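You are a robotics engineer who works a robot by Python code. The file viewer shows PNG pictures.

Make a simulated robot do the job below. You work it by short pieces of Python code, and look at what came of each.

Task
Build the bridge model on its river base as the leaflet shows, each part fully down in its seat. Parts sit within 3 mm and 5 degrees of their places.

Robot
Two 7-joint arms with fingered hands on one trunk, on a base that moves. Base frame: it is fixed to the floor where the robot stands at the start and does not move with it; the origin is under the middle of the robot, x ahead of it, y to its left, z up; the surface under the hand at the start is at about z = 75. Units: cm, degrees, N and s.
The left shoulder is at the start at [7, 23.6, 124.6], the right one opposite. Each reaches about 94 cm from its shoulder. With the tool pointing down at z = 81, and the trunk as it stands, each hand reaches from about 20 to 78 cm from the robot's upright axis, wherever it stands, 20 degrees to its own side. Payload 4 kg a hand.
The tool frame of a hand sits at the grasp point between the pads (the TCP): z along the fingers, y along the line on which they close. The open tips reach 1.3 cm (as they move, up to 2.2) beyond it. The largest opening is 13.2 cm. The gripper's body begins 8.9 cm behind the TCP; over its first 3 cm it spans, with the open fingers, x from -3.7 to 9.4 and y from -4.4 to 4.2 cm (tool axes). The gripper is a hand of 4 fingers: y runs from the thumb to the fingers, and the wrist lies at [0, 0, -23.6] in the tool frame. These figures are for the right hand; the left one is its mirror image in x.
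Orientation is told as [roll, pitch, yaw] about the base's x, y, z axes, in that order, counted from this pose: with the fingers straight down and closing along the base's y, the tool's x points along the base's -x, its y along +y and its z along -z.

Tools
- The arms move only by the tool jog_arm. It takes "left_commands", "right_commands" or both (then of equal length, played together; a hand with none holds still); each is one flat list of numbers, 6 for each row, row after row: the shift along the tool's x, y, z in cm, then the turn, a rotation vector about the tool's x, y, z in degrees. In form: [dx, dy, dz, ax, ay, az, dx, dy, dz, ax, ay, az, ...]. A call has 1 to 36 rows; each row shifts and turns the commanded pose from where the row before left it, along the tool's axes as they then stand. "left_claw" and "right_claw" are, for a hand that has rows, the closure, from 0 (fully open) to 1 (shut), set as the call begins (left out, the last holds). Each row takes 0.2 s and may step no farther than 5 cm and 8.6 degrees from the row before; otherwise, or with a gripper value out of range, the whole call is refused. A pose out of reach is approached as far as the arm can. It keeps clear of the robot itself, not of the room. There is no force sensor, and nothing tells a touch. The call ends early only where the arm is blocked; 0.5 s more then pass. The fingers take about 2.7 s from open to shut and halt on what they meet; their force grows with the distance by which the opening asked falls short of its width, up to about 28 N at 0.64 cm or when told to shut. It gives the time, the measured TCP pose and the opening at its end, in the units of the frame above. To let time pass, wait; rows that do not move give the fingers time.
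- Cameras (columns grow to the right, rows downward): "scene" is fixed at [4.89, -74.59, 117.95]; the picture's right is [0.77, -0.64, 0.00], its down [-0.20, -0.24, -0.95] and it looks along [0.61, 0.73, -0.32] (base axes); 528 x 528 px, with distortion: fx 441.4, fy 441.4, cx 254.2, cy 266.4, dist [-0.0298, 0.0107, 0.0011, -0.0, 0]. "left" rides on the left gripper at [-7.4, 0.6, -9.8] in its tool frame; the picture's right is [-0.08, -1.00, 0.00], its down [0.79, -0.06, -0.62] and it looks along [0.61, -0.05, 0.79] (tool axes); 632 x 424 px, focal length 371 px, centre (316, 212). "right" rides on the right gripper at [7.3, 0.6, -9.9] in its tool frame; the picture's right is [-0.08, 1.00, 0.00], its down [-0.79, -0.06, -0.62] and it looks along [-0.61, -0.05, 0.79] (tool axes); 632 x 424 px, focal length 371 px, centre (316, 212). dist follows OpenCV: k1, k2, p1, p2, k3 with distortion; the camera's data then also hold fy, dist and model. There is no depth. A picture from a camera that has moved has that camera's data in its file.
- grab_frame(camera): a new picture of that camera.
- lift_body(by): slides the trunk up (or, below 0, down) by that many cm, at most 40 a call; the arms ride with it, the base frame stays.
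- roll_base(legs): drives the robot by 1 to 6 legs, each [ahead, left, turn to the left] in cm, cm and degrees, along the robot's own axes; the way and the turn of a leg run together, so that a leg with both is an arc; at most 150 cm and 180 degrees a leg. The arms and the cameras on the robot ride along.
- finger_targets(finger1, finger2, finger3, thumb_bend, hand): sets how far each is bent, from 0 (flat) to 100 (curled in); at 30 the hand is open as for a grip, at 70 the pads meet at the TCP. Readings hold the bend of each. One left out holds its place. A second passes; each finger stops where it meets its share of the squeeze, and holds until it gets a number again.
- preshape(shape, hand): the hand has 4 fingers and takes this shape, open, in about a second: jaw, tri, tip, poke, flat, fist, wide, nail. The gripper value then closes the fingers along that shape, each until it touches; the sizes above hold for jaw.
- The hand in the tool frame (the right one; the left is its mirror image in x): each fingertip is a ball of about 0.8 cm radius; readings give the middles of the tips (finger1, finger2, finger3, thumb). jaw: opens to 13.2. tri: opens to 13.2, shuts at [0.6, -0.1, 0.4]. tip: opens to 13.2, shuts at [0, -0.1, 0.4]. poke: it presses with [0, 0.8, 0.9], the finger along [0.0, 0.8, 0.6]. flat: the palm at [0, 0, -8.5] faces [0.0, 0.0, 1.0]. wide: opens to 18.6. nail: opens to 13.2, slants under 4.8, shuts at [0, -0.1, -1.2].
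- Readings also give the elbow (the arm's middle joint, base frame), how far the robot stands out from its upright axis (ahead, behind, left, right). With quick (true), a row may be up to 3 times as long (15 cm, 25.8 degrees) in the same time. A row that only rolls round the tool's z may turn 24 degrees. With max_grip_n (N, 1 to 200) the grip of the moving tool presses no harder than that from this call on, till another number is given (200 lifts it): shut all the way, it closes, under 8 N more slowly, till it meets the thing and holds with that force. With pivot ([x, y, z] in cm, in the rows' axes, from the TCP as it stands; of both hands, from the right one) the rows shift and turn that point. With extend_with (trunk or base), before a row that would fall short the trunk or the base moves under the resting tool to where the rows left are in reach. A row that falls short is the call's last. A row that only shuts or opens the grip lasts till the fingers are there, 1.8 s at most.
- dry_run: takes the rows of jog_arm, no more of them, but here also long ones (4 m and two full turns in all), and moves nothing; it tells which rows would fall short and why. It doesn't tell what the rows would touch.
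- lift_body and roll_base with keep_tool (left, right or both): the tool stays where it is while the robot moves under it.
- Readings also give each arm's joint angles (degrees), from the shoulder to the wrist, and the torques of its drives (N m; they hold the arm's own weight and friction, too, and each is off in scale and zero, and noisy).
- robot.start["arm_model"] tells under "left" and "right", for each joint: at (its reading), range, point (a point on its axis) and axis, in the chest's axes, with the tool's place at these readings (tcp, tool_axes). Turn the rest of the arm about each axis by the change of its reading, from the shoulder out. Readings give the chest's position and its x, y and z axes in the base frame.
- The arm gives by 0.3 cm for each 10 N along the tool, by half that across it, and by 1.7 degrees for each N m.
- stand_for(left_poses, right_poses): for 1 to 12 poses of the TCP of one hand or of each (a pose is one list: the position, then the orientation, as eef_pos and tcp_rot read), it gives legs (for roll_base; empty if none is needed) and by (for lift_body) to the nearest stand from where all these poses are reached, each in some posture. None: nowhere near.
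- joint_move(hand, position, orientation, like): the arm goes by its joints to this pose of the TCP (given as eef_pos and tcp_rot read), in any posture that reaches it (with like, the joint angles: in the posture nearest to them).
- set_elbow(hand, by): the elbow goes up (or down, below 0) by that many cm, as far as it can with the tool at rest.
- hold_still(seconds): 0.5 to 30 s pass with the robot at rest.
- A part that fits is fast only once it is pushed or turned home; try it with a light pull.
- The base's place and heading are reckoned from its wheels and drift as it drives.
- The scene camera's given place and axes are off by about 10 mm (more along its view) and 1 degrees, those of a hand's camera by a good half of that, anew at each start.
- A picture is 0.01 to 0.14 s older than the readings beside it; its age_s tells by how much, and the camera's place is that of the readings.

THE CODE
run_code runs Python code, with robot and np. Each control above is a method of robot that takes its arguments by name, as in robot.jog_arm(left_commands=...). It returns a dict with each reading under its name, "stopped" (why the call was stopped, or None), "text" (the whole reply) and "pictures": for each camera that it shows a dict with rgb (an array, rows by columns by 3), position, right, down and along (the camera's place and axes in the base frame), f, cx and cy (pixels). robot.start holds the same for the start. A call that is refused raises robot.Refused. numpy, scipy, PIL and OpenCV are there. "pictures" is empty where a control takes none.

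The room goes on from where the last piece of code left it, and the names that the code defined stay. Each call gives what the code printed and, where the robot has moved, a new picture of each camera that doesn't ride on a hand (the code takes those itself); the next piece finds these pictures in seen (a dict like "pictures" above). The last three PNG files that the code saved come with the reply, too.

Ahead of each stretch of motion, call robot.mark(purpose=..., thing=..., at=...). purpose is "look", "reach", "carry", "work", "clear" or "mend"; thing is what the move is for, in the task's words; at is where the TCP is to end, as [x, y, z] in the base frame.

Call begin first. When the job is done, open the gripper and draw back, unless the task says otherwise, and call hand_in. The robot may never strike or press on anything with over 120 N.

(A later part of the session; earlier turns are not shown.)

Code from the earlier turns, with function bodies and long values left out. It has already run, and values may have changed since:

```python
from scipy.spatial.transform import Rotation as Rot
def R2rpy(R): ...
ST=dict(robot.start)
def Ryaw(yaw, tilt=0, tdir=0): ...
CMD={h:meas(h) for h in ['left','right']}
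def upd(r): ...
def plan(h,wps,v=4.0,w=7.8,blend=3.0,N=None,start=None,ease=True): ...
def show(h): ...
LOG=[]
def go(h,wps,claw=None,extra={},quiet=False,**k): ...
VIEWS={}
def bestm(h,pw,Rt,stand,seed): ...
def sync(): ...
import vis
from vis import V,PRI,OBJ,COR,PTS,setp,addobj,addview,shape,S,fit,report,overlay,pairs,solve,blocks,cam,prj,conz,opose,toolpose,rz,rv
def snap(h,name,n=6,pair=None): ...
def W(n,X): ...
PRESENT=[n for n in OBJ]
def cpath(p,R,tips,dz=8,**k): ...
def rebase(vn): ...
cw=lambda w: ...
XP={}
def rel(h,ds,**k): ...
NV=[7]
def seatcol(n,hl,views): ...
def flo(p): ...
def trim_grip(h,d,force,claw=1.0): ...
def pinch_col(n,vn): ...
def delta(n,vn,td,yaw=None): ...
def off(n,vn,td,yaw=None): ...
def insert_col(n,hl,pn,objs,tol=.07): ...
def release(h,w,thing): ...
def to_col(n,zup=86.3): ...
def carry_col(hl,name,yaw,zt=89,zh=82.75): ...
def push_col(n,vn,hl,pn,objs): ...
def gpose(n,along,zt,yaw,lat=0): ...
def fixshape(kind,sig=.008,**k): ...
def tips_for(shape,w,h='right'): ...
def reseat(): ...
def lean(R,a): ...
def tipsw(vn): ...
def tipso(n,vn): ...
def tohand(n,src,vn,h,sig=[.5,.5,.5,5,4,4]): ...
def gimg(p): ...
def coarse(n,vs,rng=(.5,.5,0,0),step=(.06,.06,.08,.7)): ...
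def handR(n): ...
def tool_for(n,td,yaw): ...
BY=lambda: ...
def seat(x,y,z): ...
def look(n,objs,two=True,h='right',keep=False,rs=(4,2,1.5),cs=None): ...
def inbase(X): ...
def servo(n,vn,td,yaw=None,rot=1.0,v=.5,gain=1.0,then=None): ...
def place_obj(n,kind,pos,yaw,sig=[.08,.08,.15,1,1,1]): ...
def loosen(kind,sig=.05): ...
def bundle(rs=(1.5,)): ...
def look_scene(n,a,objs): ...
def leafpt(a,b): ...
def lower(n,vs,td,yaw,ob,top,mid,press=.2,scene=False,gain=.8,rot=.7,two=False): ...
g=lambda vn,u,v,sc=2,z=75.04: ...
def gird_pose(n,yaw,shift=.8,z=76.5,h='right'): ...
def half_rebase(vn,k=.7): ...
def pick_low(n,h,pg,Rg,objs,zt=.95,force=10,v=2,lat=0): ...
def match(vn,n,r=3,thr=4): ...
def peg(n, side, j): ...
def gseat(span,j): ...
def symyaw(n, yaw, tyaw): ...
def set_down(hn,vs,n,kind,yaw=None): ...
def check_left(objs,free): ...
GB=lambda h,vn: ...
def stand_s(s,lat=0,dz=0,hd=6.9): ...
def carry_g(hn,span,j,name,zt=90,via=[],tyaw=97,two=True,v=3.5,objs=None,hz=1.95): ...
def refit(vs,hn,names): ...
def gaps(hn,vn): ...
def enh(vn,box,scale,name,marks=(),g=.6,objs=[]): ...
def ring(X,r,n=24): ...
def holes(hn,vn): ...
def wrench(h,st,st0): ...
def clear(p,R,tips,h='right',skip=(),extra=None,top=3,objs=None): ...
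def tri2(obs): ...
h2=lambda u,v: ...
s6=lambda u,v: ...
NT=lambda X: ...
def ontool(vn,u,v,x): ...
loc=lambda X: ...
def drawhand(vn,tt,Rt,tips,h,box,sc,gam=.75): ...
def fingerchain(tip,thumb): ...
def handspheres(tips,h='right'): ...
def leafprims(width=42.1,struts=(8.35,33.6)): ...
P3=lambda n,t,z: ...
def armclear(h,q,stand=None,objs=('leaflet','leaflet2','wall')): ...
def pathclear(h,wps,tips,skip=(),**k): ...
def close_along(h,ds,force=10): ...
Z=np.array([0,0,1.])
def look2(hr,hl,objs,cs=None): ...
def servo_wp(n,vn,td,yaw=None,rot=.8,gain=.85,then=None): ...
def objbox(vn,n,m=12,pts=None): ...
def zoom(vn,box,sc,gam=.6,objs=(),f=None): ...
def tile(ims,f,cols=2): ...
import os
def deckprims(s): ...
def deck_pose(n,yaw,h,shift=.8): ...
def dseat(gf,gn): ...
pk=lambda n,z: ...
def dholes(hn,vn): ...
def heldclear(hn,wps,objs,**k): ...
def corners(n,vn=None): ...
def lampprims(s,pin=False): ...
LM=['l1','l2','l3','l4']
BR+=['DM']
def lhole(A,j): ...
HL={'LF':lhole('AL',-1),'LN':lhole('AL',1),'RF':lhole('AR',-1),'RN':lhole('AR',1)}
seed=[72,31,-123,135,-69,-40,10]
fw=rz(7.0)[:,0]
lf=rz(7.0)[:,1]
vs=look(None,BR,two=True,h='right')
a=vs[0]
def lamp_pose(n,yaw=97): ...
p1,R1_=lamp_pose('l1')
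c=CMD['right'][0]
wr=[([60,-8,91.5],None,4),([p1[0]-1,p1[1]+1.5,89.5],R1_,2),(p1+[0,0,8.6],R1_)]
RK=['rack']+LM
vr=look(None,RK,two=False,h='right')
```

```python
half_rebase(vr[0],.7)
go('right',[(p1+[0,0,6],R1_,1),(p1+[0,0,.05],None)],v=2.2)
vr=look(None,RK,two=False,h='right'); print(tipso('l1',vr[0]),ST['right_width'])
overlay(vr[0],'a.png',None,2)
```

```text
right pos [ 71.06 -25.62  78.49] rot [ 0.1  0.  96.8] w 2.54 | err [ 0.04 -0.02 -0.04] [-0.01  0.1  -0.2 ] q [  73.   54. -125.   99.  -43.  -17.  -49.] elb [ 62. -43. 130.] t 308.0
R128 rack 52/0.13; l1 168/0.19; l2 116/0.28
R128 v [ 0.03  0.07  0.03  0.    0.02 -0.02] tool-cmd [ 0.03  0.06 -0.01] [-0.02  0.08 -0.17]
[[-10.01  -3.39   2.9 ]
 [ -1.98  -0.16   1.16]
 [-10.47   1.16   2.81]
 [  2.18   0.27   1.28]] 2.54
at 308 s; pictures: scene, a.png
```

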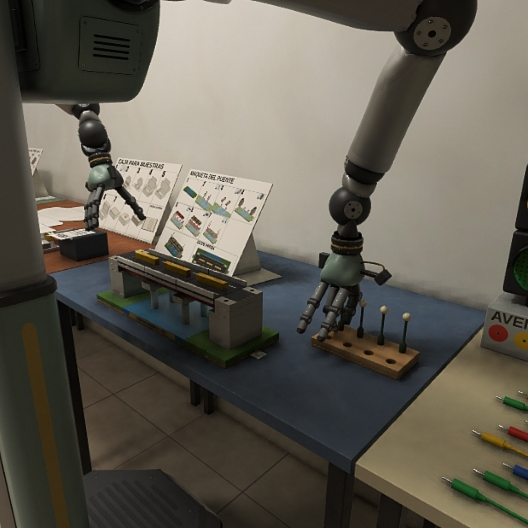

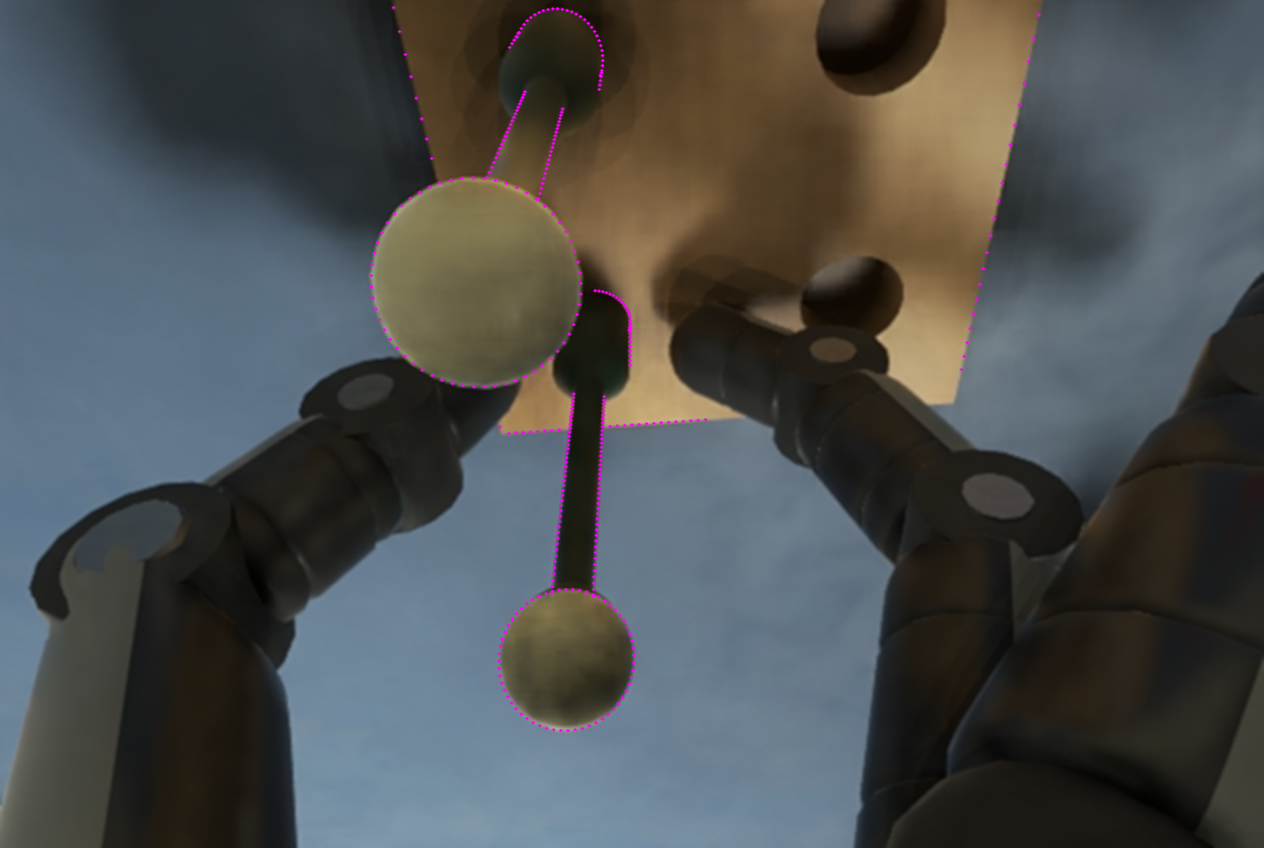

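```python
def pinch_lamp(n,vn,force=10):
    t,R=toolpose(vn); d=W(n,[0,0,1.05])-(t+R@np.array([0,-.08,.52])); print('trim',d); assert np.abs(d).max()<.45
    trim_grip('right',d*.9,force)
pinch_lamp('l1',vr[0])
vr=look(None,['rack','l2'],two=False,h='right')
XP['lamph']=lambda s:lampprims(S('lamp2'),True); shape('lamph',sig=.1,dummy=0.)
tohand('h_l1','l1',vr[0],'right',sig=[.3,.3,.04,1e-2,4,4]); OBJ['h_l1']['views']=vr
fit(pairs(vr,['h_l1']),['o_h_l1'],rs=(4,3,2,1.5)); print(V['o_h_l1'],vis.COV['o_h_l1']); report(pairs(vr,['h_l1'])); print(tipso('h_l1',vr[0]))
overlay(vr[0],'a.png',(150,60,450,390),3)
```

```text
trim [-0.03 -0.06 -0.04]
right pos [ 71.04 -25.67  78.45] rot [ 0.1  0.  96.8] w 1.09 | err [ 0.04 -0.02 -0.04] [-0.01  0.1  -0.2 ] q [  72.   55. -123.   99.  -43.  -17.  -50.] elb [ 61. -43. 130.] t 309.6
[[2.27, 9.05, -0.29], [0.01, 1.1, 0.52], [-2.28, 9.21, -0.24], [-0.01, -1.51, 0.31]] [12.0, 69.0, 12.0, 66.0]
R129 rack 47/0.11; l2 129/0.27
R129 v [ 0.02  0.08  0.01  0.03 -0.06  0.01] tool-cmd [ 0.04  0.07 -0.03] [ 0.    0.   -0.11]
in hand from table [ -0.01  -0.07  -1.56 -96.89   0.11   0.06]
[ -0.22  -0.1   -1.55 -96.89  -0.66   2.53] [0.06 0.02 0.02 0.01 0.15 0.58]
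R129 h_l1 145/0.18
[[-8.8  -3.21  1.85]
 [-1.19  0.02  1.05]
 [-9.51  1.28  2.  ]
 [ 1.4   0.34  1.23]]
at 310 s; pictures: scene, a.png
```

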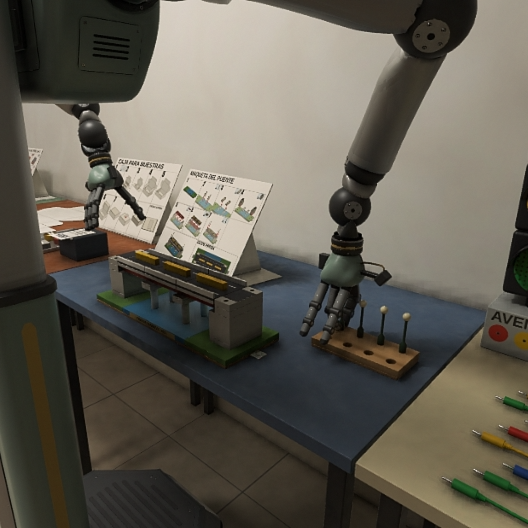

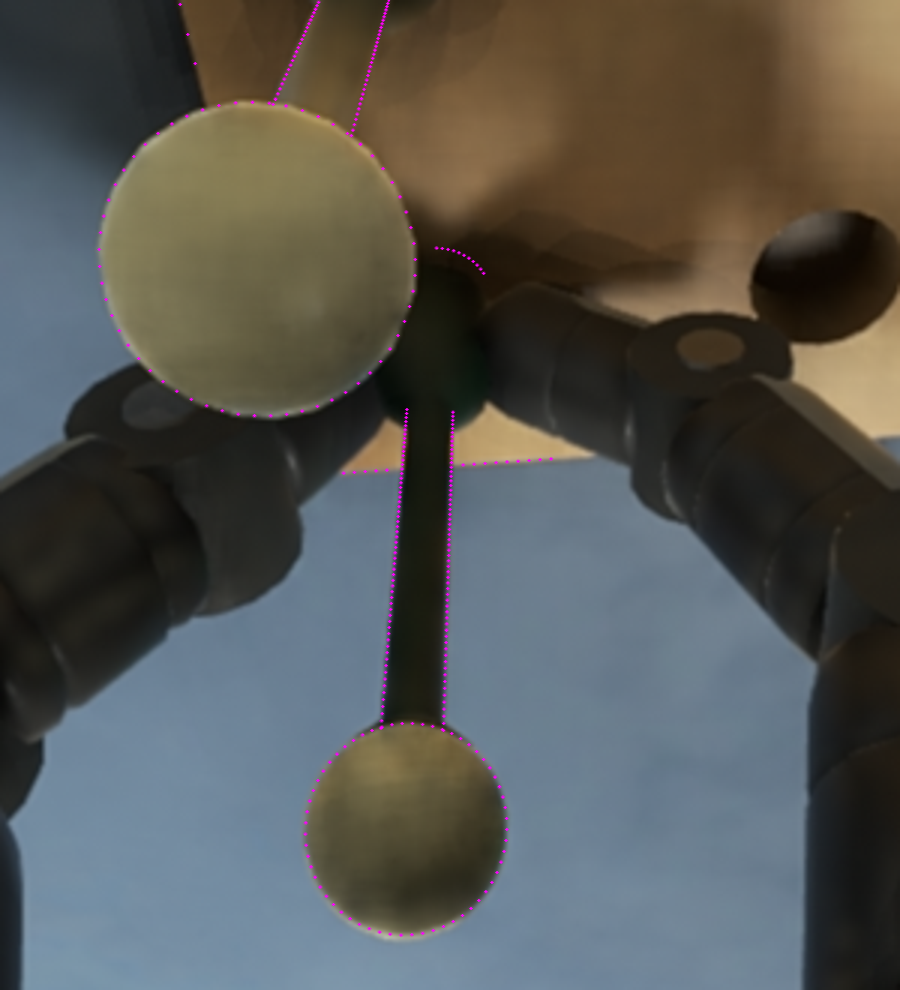

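```python
V['o_h_l1'][:]=[-.01,-.09,-1.56,0,-.4,0]; PRI['o_h_l1']=(V['o_h_l1'].copy(),np.array([.06,.1,.04,1e-2,4,4])); OBJ['h_l1']['kind']='lamph'
PRESENT.remove('l1'); c=CMD['right'][0]
robot.mark(purpose="carry",thing="first lamp",at=flo(HL['LF']+[0,0,1.55]))
go('right',[(c+[0,0,1.8],None)],v=.8,quiet=True)
go('right',[(c+[0,0,5],None,3),([73.5,-17,90.3],Ryaw(92))],v=3.5)
NV[0]+=1; vn='R%d'%NV[0]; snap('right',vn,10); sn='S%d'%NV[0]; snap('scene',sn,12,pair=vn); OBJ['h_l1']['views']=[vn]
fit(pairs([vn],['h_l1']),['o_h_l1'],rs=(4,3,2,1.5)); print(V['o_h_l1'],vis.COV['o_h_l1']); report(pairs([vn],['h_l1'])); print(ST['right_fingertips'])
zoom(vn,(220,100,370,390),5,.6,objs=['h_l1'],f='a.png')
q=prj(cam(sn),toolpose(vn)[0]); zoom(sn,(int(q[0]-35),int(q[1]-45),int(q[0]+35),int(q[1]+25)),14,.6,objs=['h_l1'],f='b.png');
```

```text
right pos [ 73.44 -16.9   90.18] rot [ 0.   0.3 92.2] w 1.09 | err [-0.06  0.1  -0.12] [-0.3  -0.01  0.2 ] q [  85.   50. -116.  112.  -63.  -14.  -25.] elb [ 65. -41. 135.] t 312.4
[ 0.01 -0.14 -1.56  0.   -1.09  0.74] [0.01 0.01 0.02 0.01 0.07 0.18]
R130 h_l1 190/0.23
[[2.31, 8.69, -0.01], [0.01, 1.1, 0.52], [-2.28, 7.9, 0.33], [-0.01, -1.51, 0.31]]
at 312 s; pictures: scene, a.png, b.png
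```

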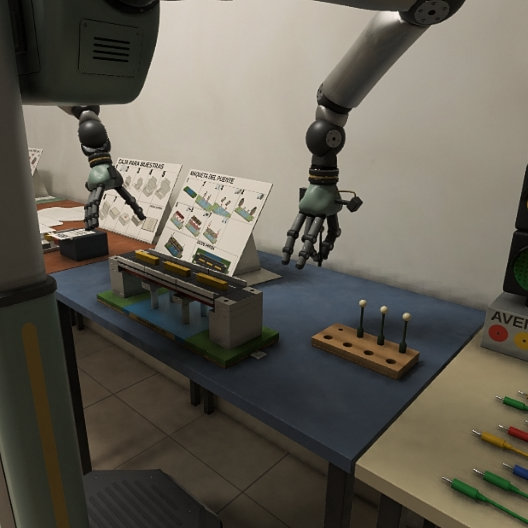

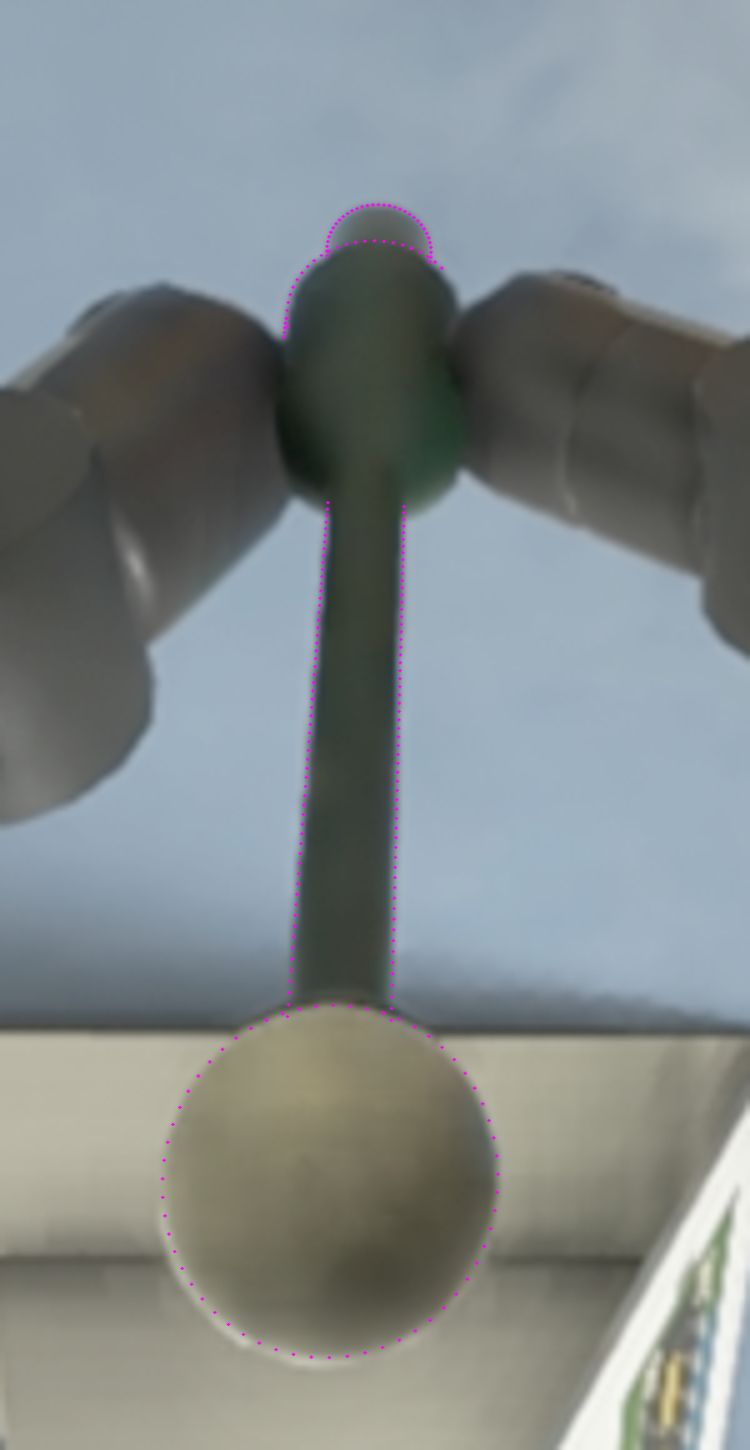

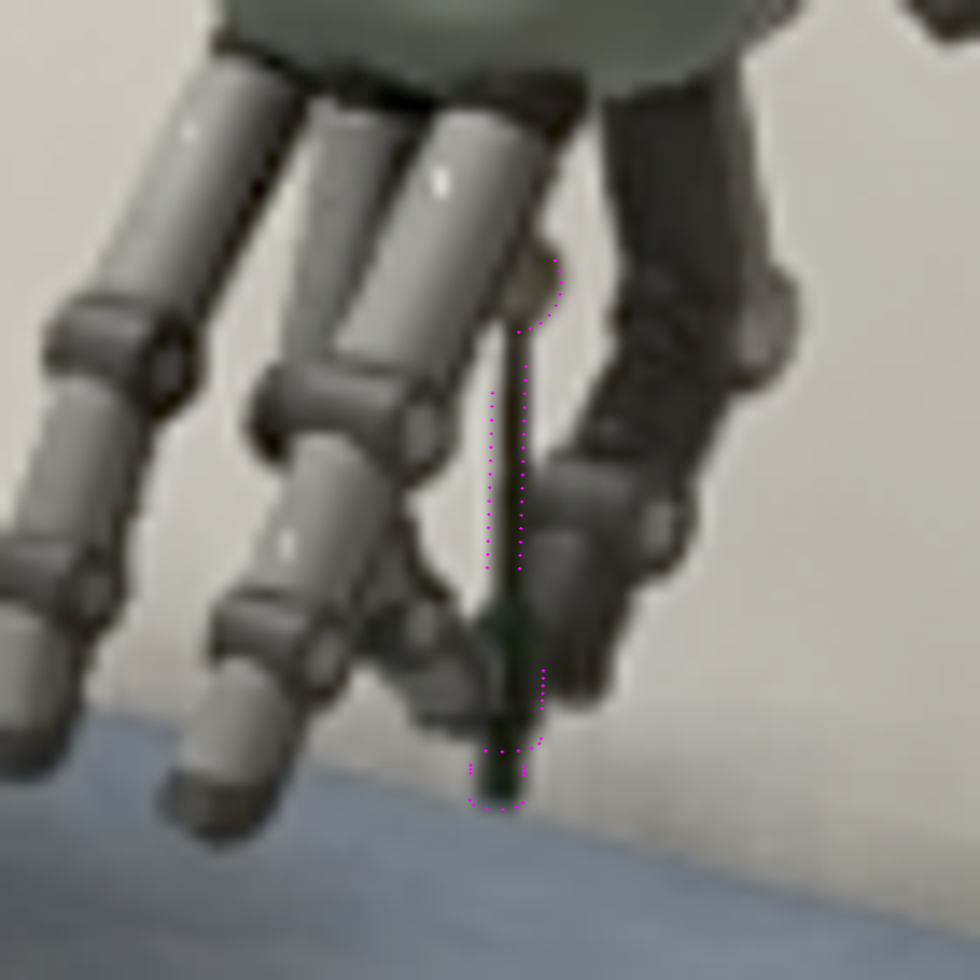

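```python
r=upd(robot.roll_base(legs=[[-14,6,0]],keep_tool='left')); print(r['stopped'],ST['robot x, y, heading'],ST['chest position']); LOG.append(r['text'])
EPOCH=3; setp('ep3',V['ep2'].copy(),np.array([.4,.4,.4])); sync(); show('left'); show('right')
NV[0]+=1; a='R%d'%NV[0]; b='L%d'%NV[0]; snap('right',a,8); snap('left',b,8); OBJ['h_l1']['views']=[a]
TOP=['base','AR','AL','DR','DM','DL']
for m in TOP: OBJ[m]['views']+=[a,b]
overlay(a,'a.png',None,1.6); overlay(b,'b.png',None,1.6)
```

```text
None [13.6, 7.93, 6.8] [13.97, 8.0, 138.43]
left pos [52.67 37.02 91.02] rot [ 0.2 21.8 96.7] w 13.16 | err [0. 0. 0.] [0. 0. 0.] q [  82.   63. -115.  111.  -46.    1.  -47.] elb [ 32.  64. 134.] t 316.1
right pos [ 58.93 -12.58  90.29] rot [ 0.1  0.3 92.1] w 1.09 | err [0. 0. 0.] [0. 0. 0.] q [  85.   50. -116.  112.  -63.  -14.  -26.] elb [ 50. -36. 135.] t 316.1
at 316 s; pictures: scene, a.png, b.png
```

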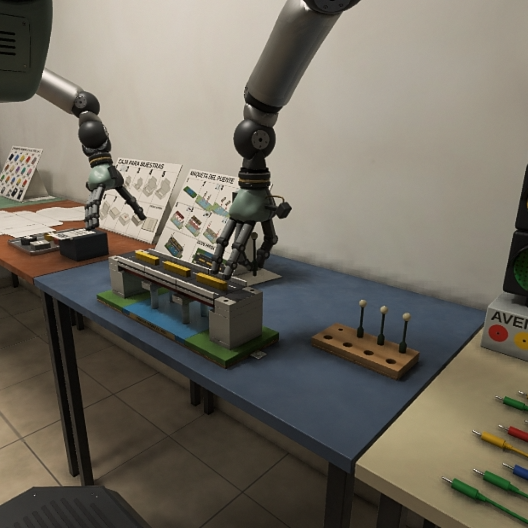

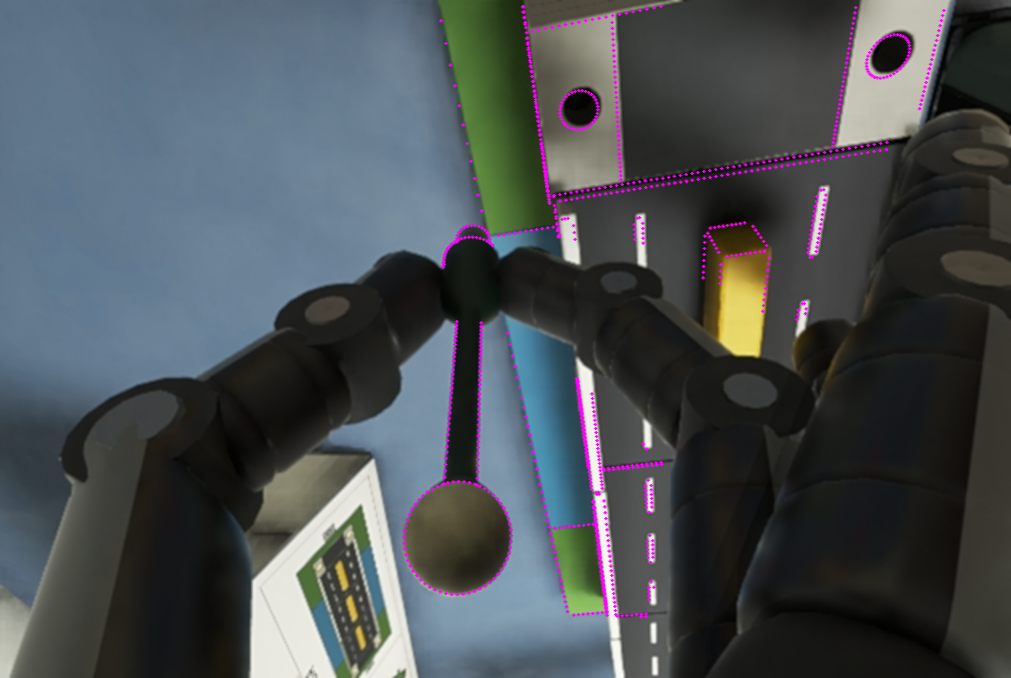

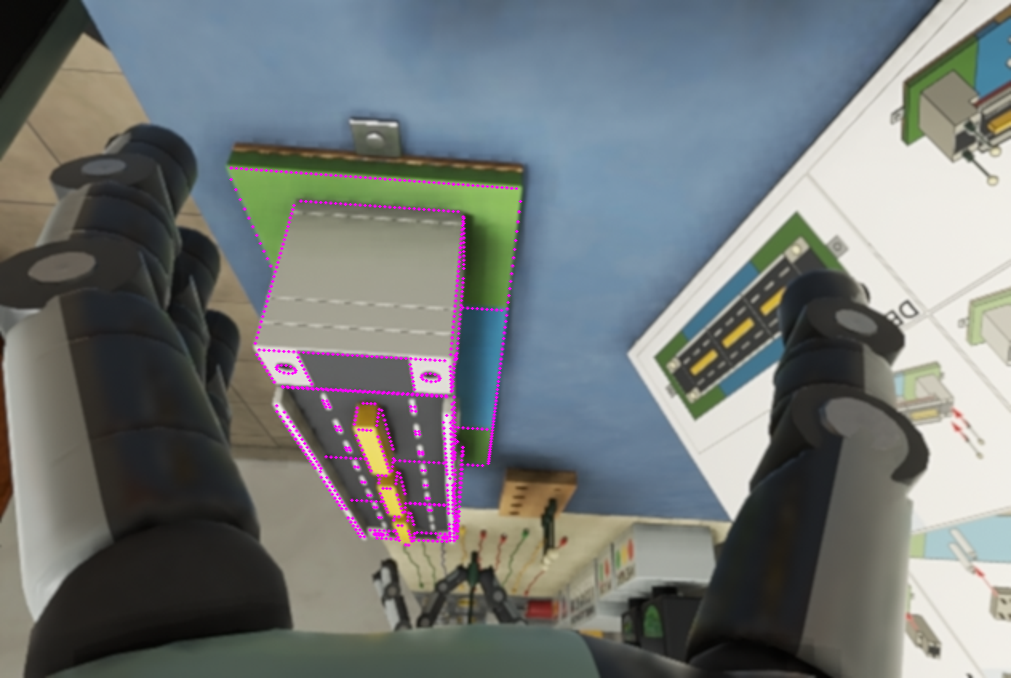

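```python
fit(pairs([a,b],TOP),['ep3','v_'+a,'v_'+b],rs=(4,2,1.5)); print(V['ep3'],V['v_'+a],V['v_'+b]); report(pairs([a,b]))
rebase(a); rebase(b)
fit(pairs([a],['h_l1']),['o_h_l1'],rs=(2,1.5)); print(V['o_h_l1'])
def lamp_tool(hn,X,yaw):
    # tool pose that holds the lamp upright with its foot at X, hand at about this yaw
    Rl,tl=handR(hn); zl=Rl[:,2]; R0=Ryaw(yaw); zw=R0@zl; ax=np.cross(zw,Z); R=Rot.from_rotvec(ax/max(np.linalg.norm(ax),1e-9)*np.arcsin(np.linalg.norm(ax))).as_matrix()@R0
    return np.array(X)-R@tl,R
ph,Rh=lamp_tool('h_l1',HL['LF']+[0,0,1.55],82); print(ph,R2rpy(Rh))
wr=[([59.5,0,91],None,4),([ph[0]+1.5,ph[1]-3,91],Rh,2),([ph[0],ph[1],90.3],None,.7),(ph,None)]
tp=np.array(ST['right_fingertips']); print(pathclear('right',wr,tp),cpath(ph-[0,0,1.55],Rh,tp,dz=2))
t=robot.dry_run(right_commands=plan('right',wr+[(ph-[0,0,1.7],None),(ph+[0,0,1],None),(ph+[4,-8,3],None)])[0].ravel().tolist())['text']; print(t); assert 'every row' in t
go('right',wr,v=3.5)
vs=look('h_l1',TOP,two=True,h='right'); a=vs[0]
def loff(hn,vn,X):
    t,R=opose(hn,vn); tip=t-R[:,2]*1.0; e=tip-X; tilt=np.degrees(R[:2,2]); print('pin tip - hole',np.round(e,3),'tilt',np.round(tilt,2)); return e,tilt
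loff('h_l1',a,HL['LF']); overlay(a,'a.png',(150,20,480,390),3); zoom(vs[1],(190,170,350,330),7,.7,objs=['h_l1','AL'],f='b.png');
```

```text
[-0.07 -0.    0.11] [ 0.    0.06  0.02 -0.03 -0.1  -0.07] [-0.   -0.06  0.08 -0.04  0.03  0.04]
R131 base 81/0.22; AR 389/0.34; DR 321/0.34; DL 3/0.12; DM 184/0.19
L131 base 152/0.15; AR 81/0.28; AL 299/0.25; DR 87/0.35; DL 227/0.26; DM 116/0.29
rebase right [-0.02  0.05 -0.03] [-0.06 -0.1  -0.03]
rebase left [-0.04 -0.02  0.14] [-0.07  0.03  0.1 ]
[ 0.   -0.13 -1.54  0.   -1.12  0.63]
[51.58 21.84 89.02] [ 1.12 -0.63 81.99]
(11, [('DL', (1.54, 10)), ('DR', (1.72, 0)), ('AL', (1.78, 10)), ('DM', (2.22, 2)), ('AR', (3.33, 0))]) [('AL', 0.23), ('DL', 0.86), ('GLF', 2.41)]
every row is in reach
right fingertips at the last pose, as now bent (base frame): [[46.6, 12.7, 92.2], [54.5, 13.9, 91.6], [48.1, 17.2, 91.9], [57.0, 13.6, 91.7]]
right pos [51.59 21.82 88.96] rot [ 1.2 -0.9 81.9] w 0.9 | err [ 0.01 -0.02 -0.06] [ 0.28  0.04 -0.09] q [  78.   -4. -110.   87.  -69.  -11.   16.] elb [ 56.  -5. 130.] t 319.0
L132 base 138/0.16; AR 47/0.27; AL 288/0.24; DR 68/0.36; DL 77/0.26; DM 62/0.27; h_l1 51/0.77
R132 AL 263/0.22; DL 205/0.25; h_l1 46/0.35
R132 v [ 0.01 -0.03 -0.02 -0.04 -0.01  0.06] tool-cmd [-0.02 -0.06 -0.11] [0.21 0.03 0.07]
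h_l1 [ 0.   -0.18 -1.58  0.   -1.93  0.97] +- [0.01 0.01 0.02 0.01 0.18 0.2 ]
pin tip - hole [ 0.04 -0.06  0.41] tilt [-0.72  0.23]
at 319 s; pictures: scene, a.png, b.png
```

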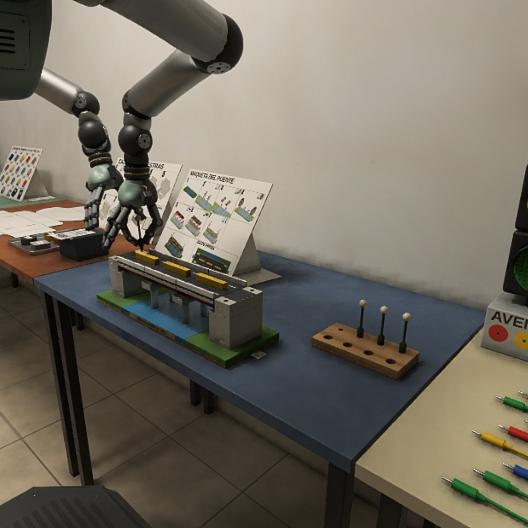

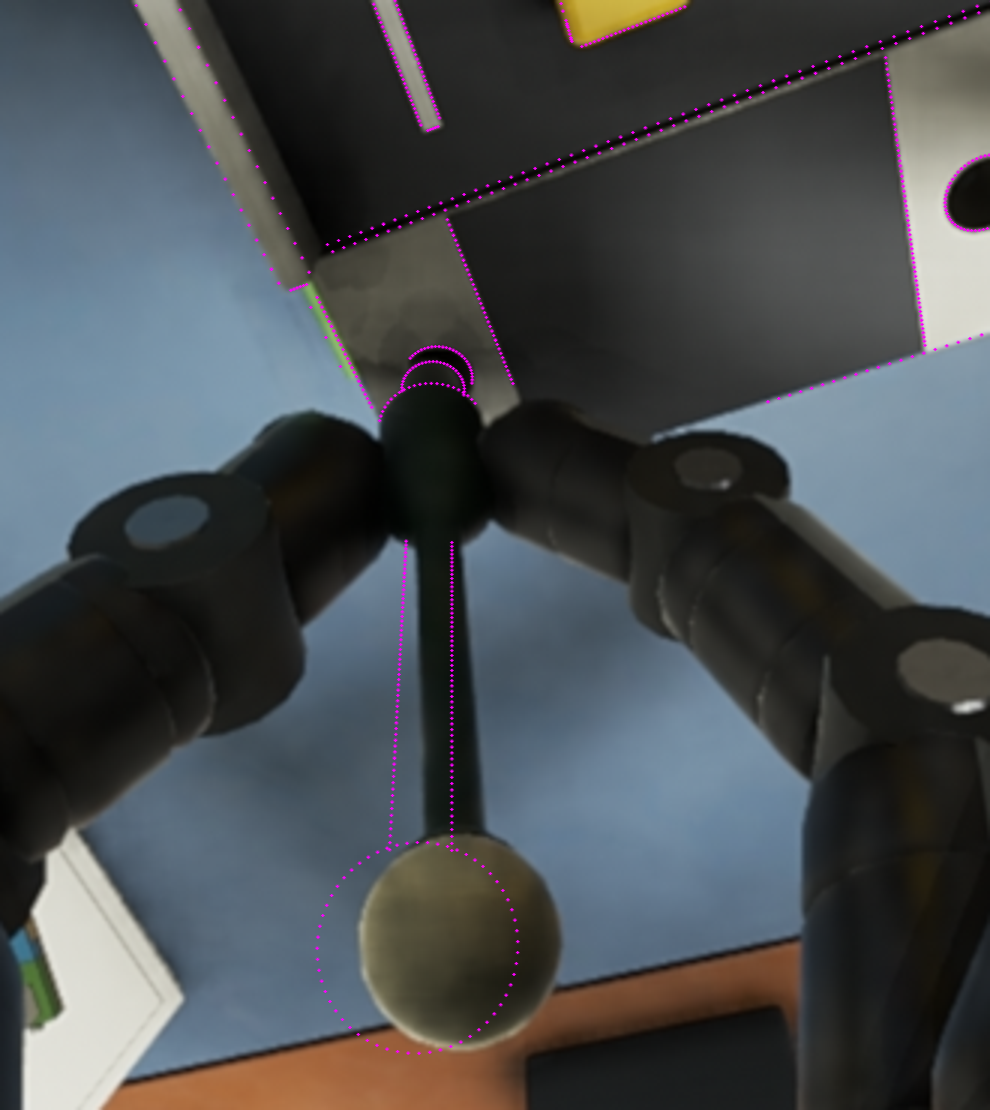

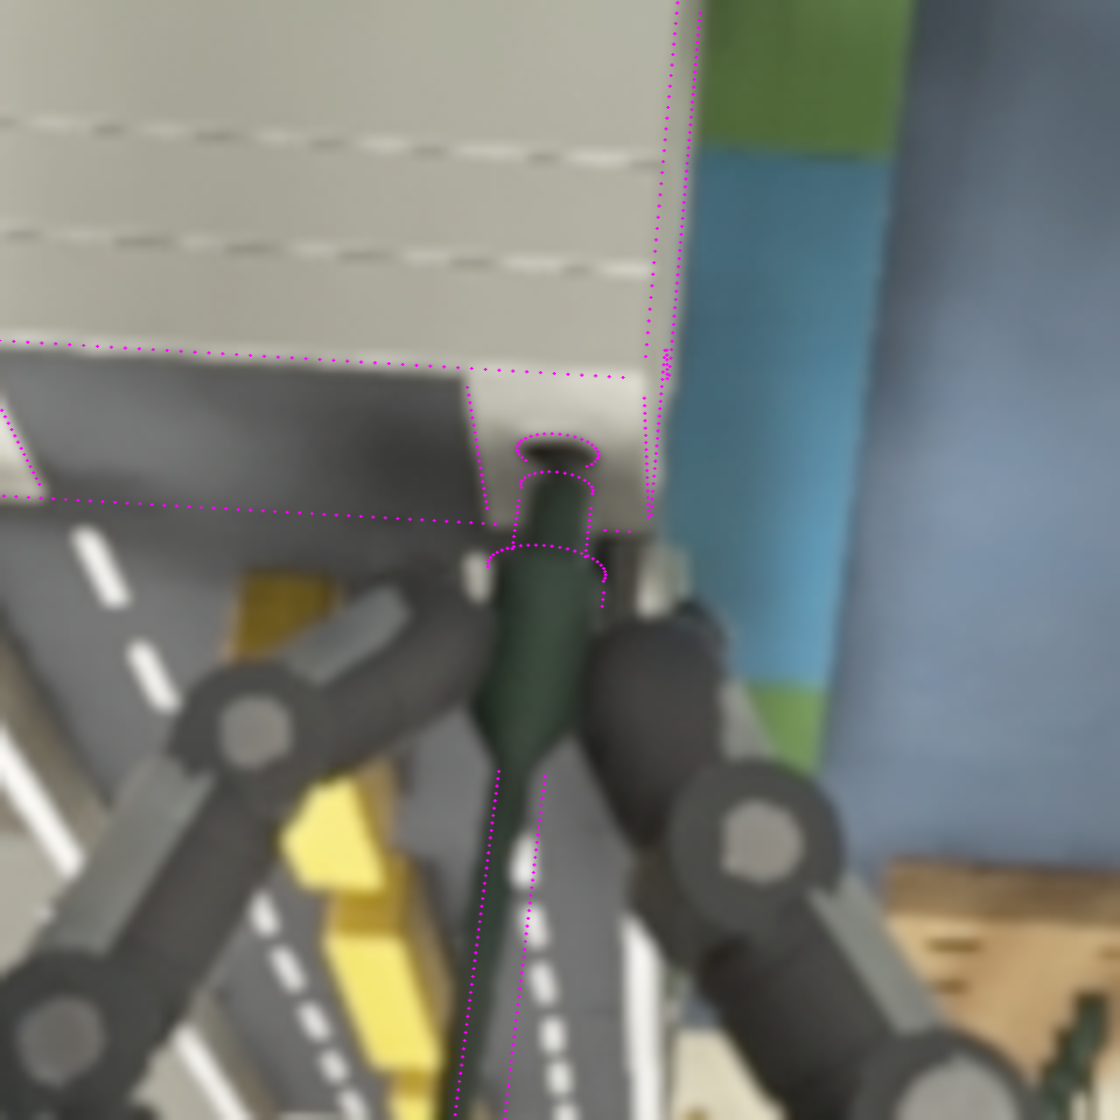

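```python
def set_tilt(hn,o0,rx,ry,hp=1.12):
    k='o_'+hn; V[k]=o0.copy(); R0,t0=handR(hn); P=t0+R0[:,2]*hp
    V[k][4:]=[rx,ry]; R1,t1=handR(hn); d=P-(t1+R1[:,2]*hp); V[k][:3]+=vis.FLIP@d if vis.FLIP.ndim==2 else d
def fit_lamp(hn,vs,rng=7,step=.5):
    k='o_'+hn; o0=V[k].copy(); vn=vs[0]; gx,gy=gimg(VIEWS[vn]); C=cam(vn); s=S('lamp2'); best=(-1,)
    th=np.linspace(0,2*np.pi,48,endpoint=False)
    for rx in np.arange(-rng,rng+.01,step):
        for ry in np.arange(-rng,rng+.01,step):
            set_tilt(hn,o0,o0[4]+rx,o0[5]+ry); t,R=opose(hn,vn); G=t+R[:,2]*s['gz']; d=G-C[0]; L=np.linalg.norm(d); d/=L
            a1=np.cross(d,Z); a1/=np.linalg.norm(a1); a2=np.cross(d,a1); rr=s['gr']*np.sqrt(1-(s['gr']/L)**2)
            q=prj(C,G-d*s['gr']**2/L+rr*(np.outer(np.cos(th),a1)+np.outer(np.sin(th),a2))); nr=q-q.mean(0); nr/=np.linalg.norm(nr,axis=1)[:,None]
            u=np.clip(np.rint(q[:,0]).astype(int),0,631); v=np.clip(np.rint(q[:,1]).astype(int),0,423)
            sc=np.sqrt(np.linalg.norm(gx[v,u]*nr[:,0,None]+gy[v,u]*nr[:,1,None],axis=-1)).sum()
            if sc>best[0]: best=(sc,V[k].copy())
    V[k]=best[1]; PRI[k]=(V[k].copy(),np.array([.08,.1,.04,1e-2,3,3])); OBJ[hn]['views']=list(vs)
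    fit(pairs(vs),['v_'+v for v in vs]+[k],rs=(3,2,1.5)); report(pairs(vs,[hn])); print(hn,V[k],vis.COV[k])
print(vis.FLIP)
V['o_h_l1'][:]=[0,-.13,-1.54,0,-1.12,.63]; fit_lamp('h_l1',vs); loff('h_l1',a,HL['LF']); print(ST['right_fingertips'],ST['right_bend'])
overlay(a,'a.png',(150,20,480,390),3); zoom(vs[1],(190,170,350,330),7,.7,objs=['h_l1','AL'],f='b.png');
```

```text
[[-1.  0.  0.]
 [ 0.  1.  0.]
 [ 0.  0. -1.]]
R132 h_l1 177/0.23
L132 h_l1 98/0.26
h_l1 [-0.04 -0.16 -1.5   0.   -4.46  0.31] [0.01 0.01 0.01 0.01 0.08 0.16]
pin tip - hole [ 0.07 -0.1   0.49] tilt [-3.34 -0.08]
[[2.31, 8.69, -0.01], [0.01, 1.1, 0.52], [-2.28, 7.8, 0.26], [0.0, -1.33, 0.33]] [17.0, 68.0, 27.0, 66.0]
at 319 s; pictures: a.png, b.png
```

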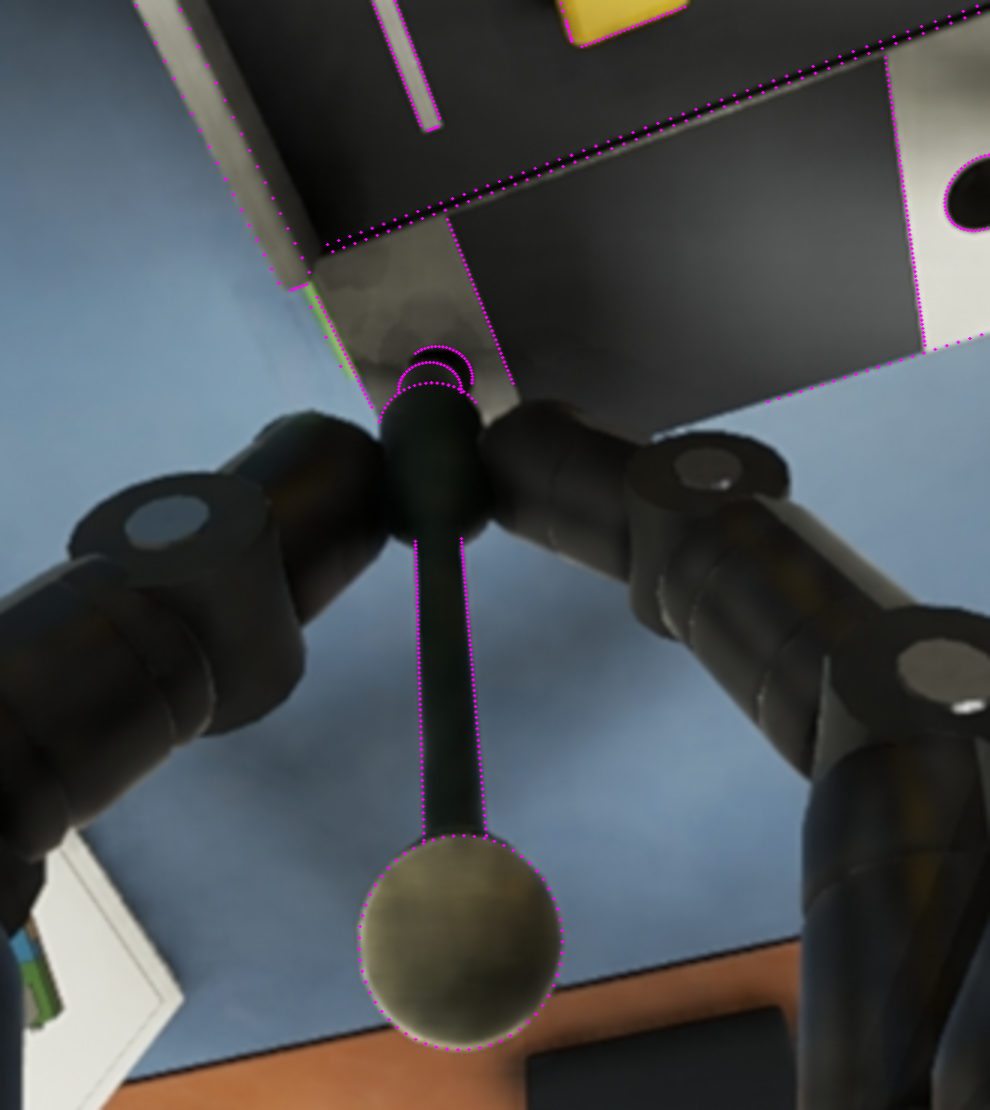

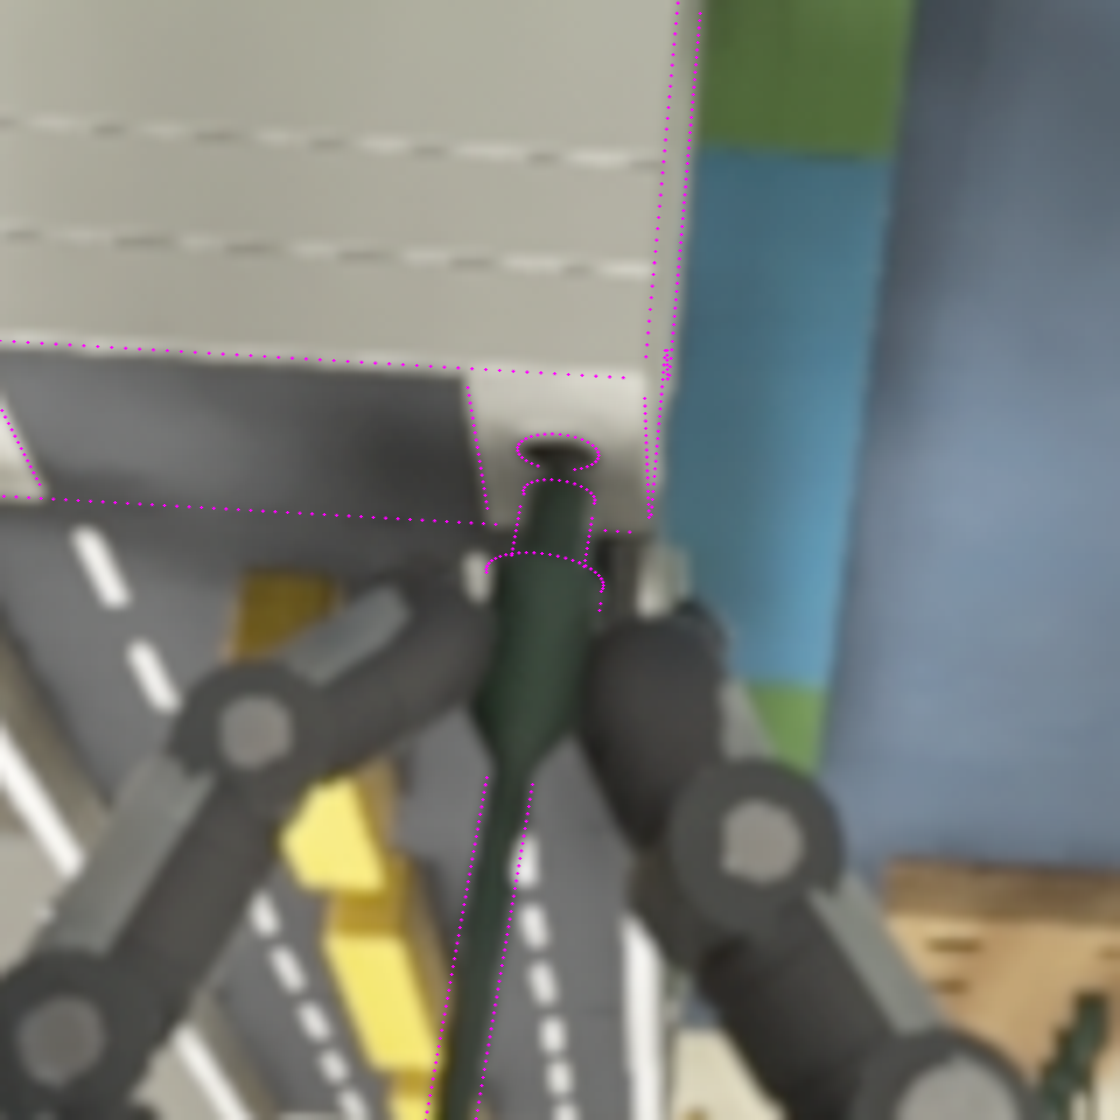

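```python
def lservo(hn,vn,X,zt,gain=.9,rot=1.0,then=None,v=.25):
    t,R=opose(hn,vn); tip=t-R[:,2]*1.0; ax=np.cross(R[:,2],Z); dR=Rot.from_rotvec(ax*rot).as_matrix()
    d=(X+[0,0,zt]-tip)*[gain,gain,1]; tt,_=toolpose(vn); move=d+dR@(tt-tip)-(tt-tip); print('servo',np.round(d,3),np.round(np.degrees(ax*rot),2))
    w=[(CMD['right'][0]+move,dR@CMD['right'][1],0)]
    if then: w.append((w[0][0]+[0,0,then],None,0))
    go('right',w,v=v,w=1.5,quiet=True)
def llook(hn,X,objs,two=True,rng=5,pic=True):
    vs=look(None,objs,two=two,h='right'); fit_lamp(hn,vs,rng); e,tl=loff(hn,vs[0],X)
    if pic:
        ims=[zoom(vs[0],(235,95,355,215),7,.5,objs=[hn,'AL','AR'])]
        q=prj(cam(vs[-1]),X+[0,0,.8]) if two else None
        if two: ims.append(zoom(vs[1],(int(q[0]-30),int(q[1]-30),int(q[0]+30),int(q[1]+30)),14,.7,objs=[hn,'AL','AR']))
        tile(ims,'a.png'); os.remove('t.png')
    return vs,e,tl
lservo('h_l1',a,HL['LF'],.25)
vs,e,tl=llook('h_l1',HL['LF'],TOP); st0=dict(ST); print(ST['right_fingertips'])
```

```text
servo [-0.06  0.09 -0.24] [-0.08  3.34  0.  ]
R133 base 4/0.68; AL 279/0.20; DL 190/0.22
L133 base 131/0.16; AR 55/0.45; AL 284/0.22; DR 76/0.35; DL 78/0.24; DM 76/0.33
R133 v [ 0.05  0.   -0.06  0.   -0.05  0.08] tool-cmd [-0.15  0.02 -0.02] [0.11 0.11 0.12]
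R133 h_l1 179/0.22
L133 h_l1 99/0.30
h_l1 [-0.03 -0.18 -1.54  0.   -4.31  0.27] [0.01 0.01 0.01 0.01 0.07 0.18]
pin tip - hole [-0.12  0.07  0.28] tilt [0.28 0.06]
[[2.3, 8.81, -0.11], [0.02, 1.07, 0.63], [-2.28, 8.18, 0.26], [-0.01, -1.57, 0.26]]
at 320 s; pictures: scene, a.png
```

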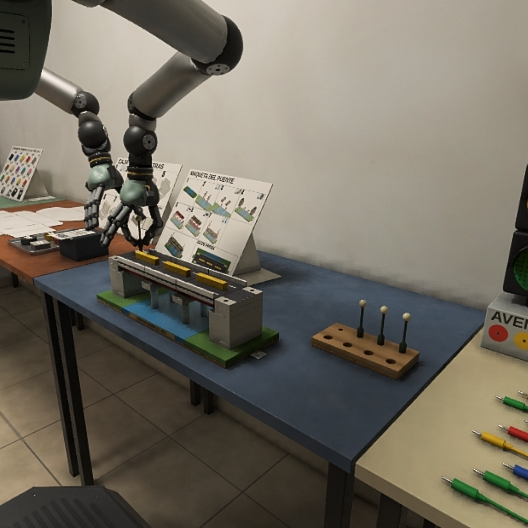

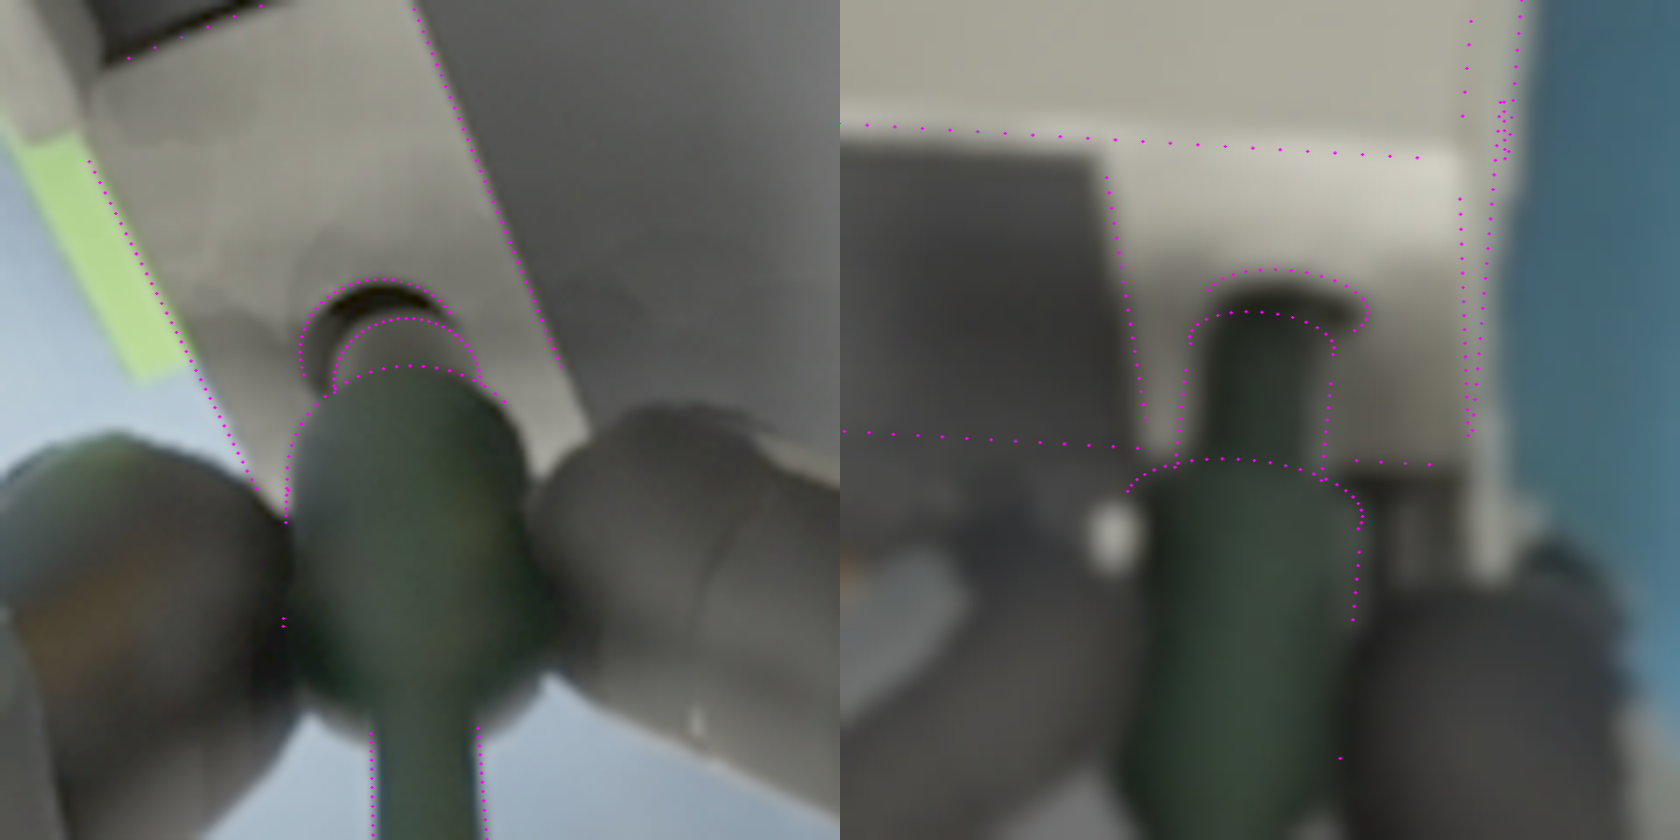

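```python
lservo('h_l1',vs[0],HL['LF'],.2,gain=.8,rot=0)
vs,e,tl=llook('h_l1',HL['LF'],TOP); st0=dict(ST)
```

```text
servo [ 0.09 -0.06 -0.08] [ 0. -0.  0.]
R134 base 5/0.47; AL 285/0.24; DL 190/0.23
L134 base 130/0.17; AR 56/0.48; AL 289/0.25; DR 80/0.34; DL 88/0.26; DM 76/0.34
R134 v [-0.03  0.01  0.02  0.02  0.    0.11] tool-cmd [-0.1   0.06 -0.02] [0.09 0.07 0.12]
R134 h_l1 181/0.30
L134 h_l1 99/0.37
h_l1 [-0.01 -0.2  -1.58  0.   -4.37  0.27] [0.02 0.01 0.02 0.01 0.08 0.2 ]
pin tip - hole [0.04 0.07 0.17] tilt [0.15 0.08]
at 321 s; pictures: scene, a.png
```

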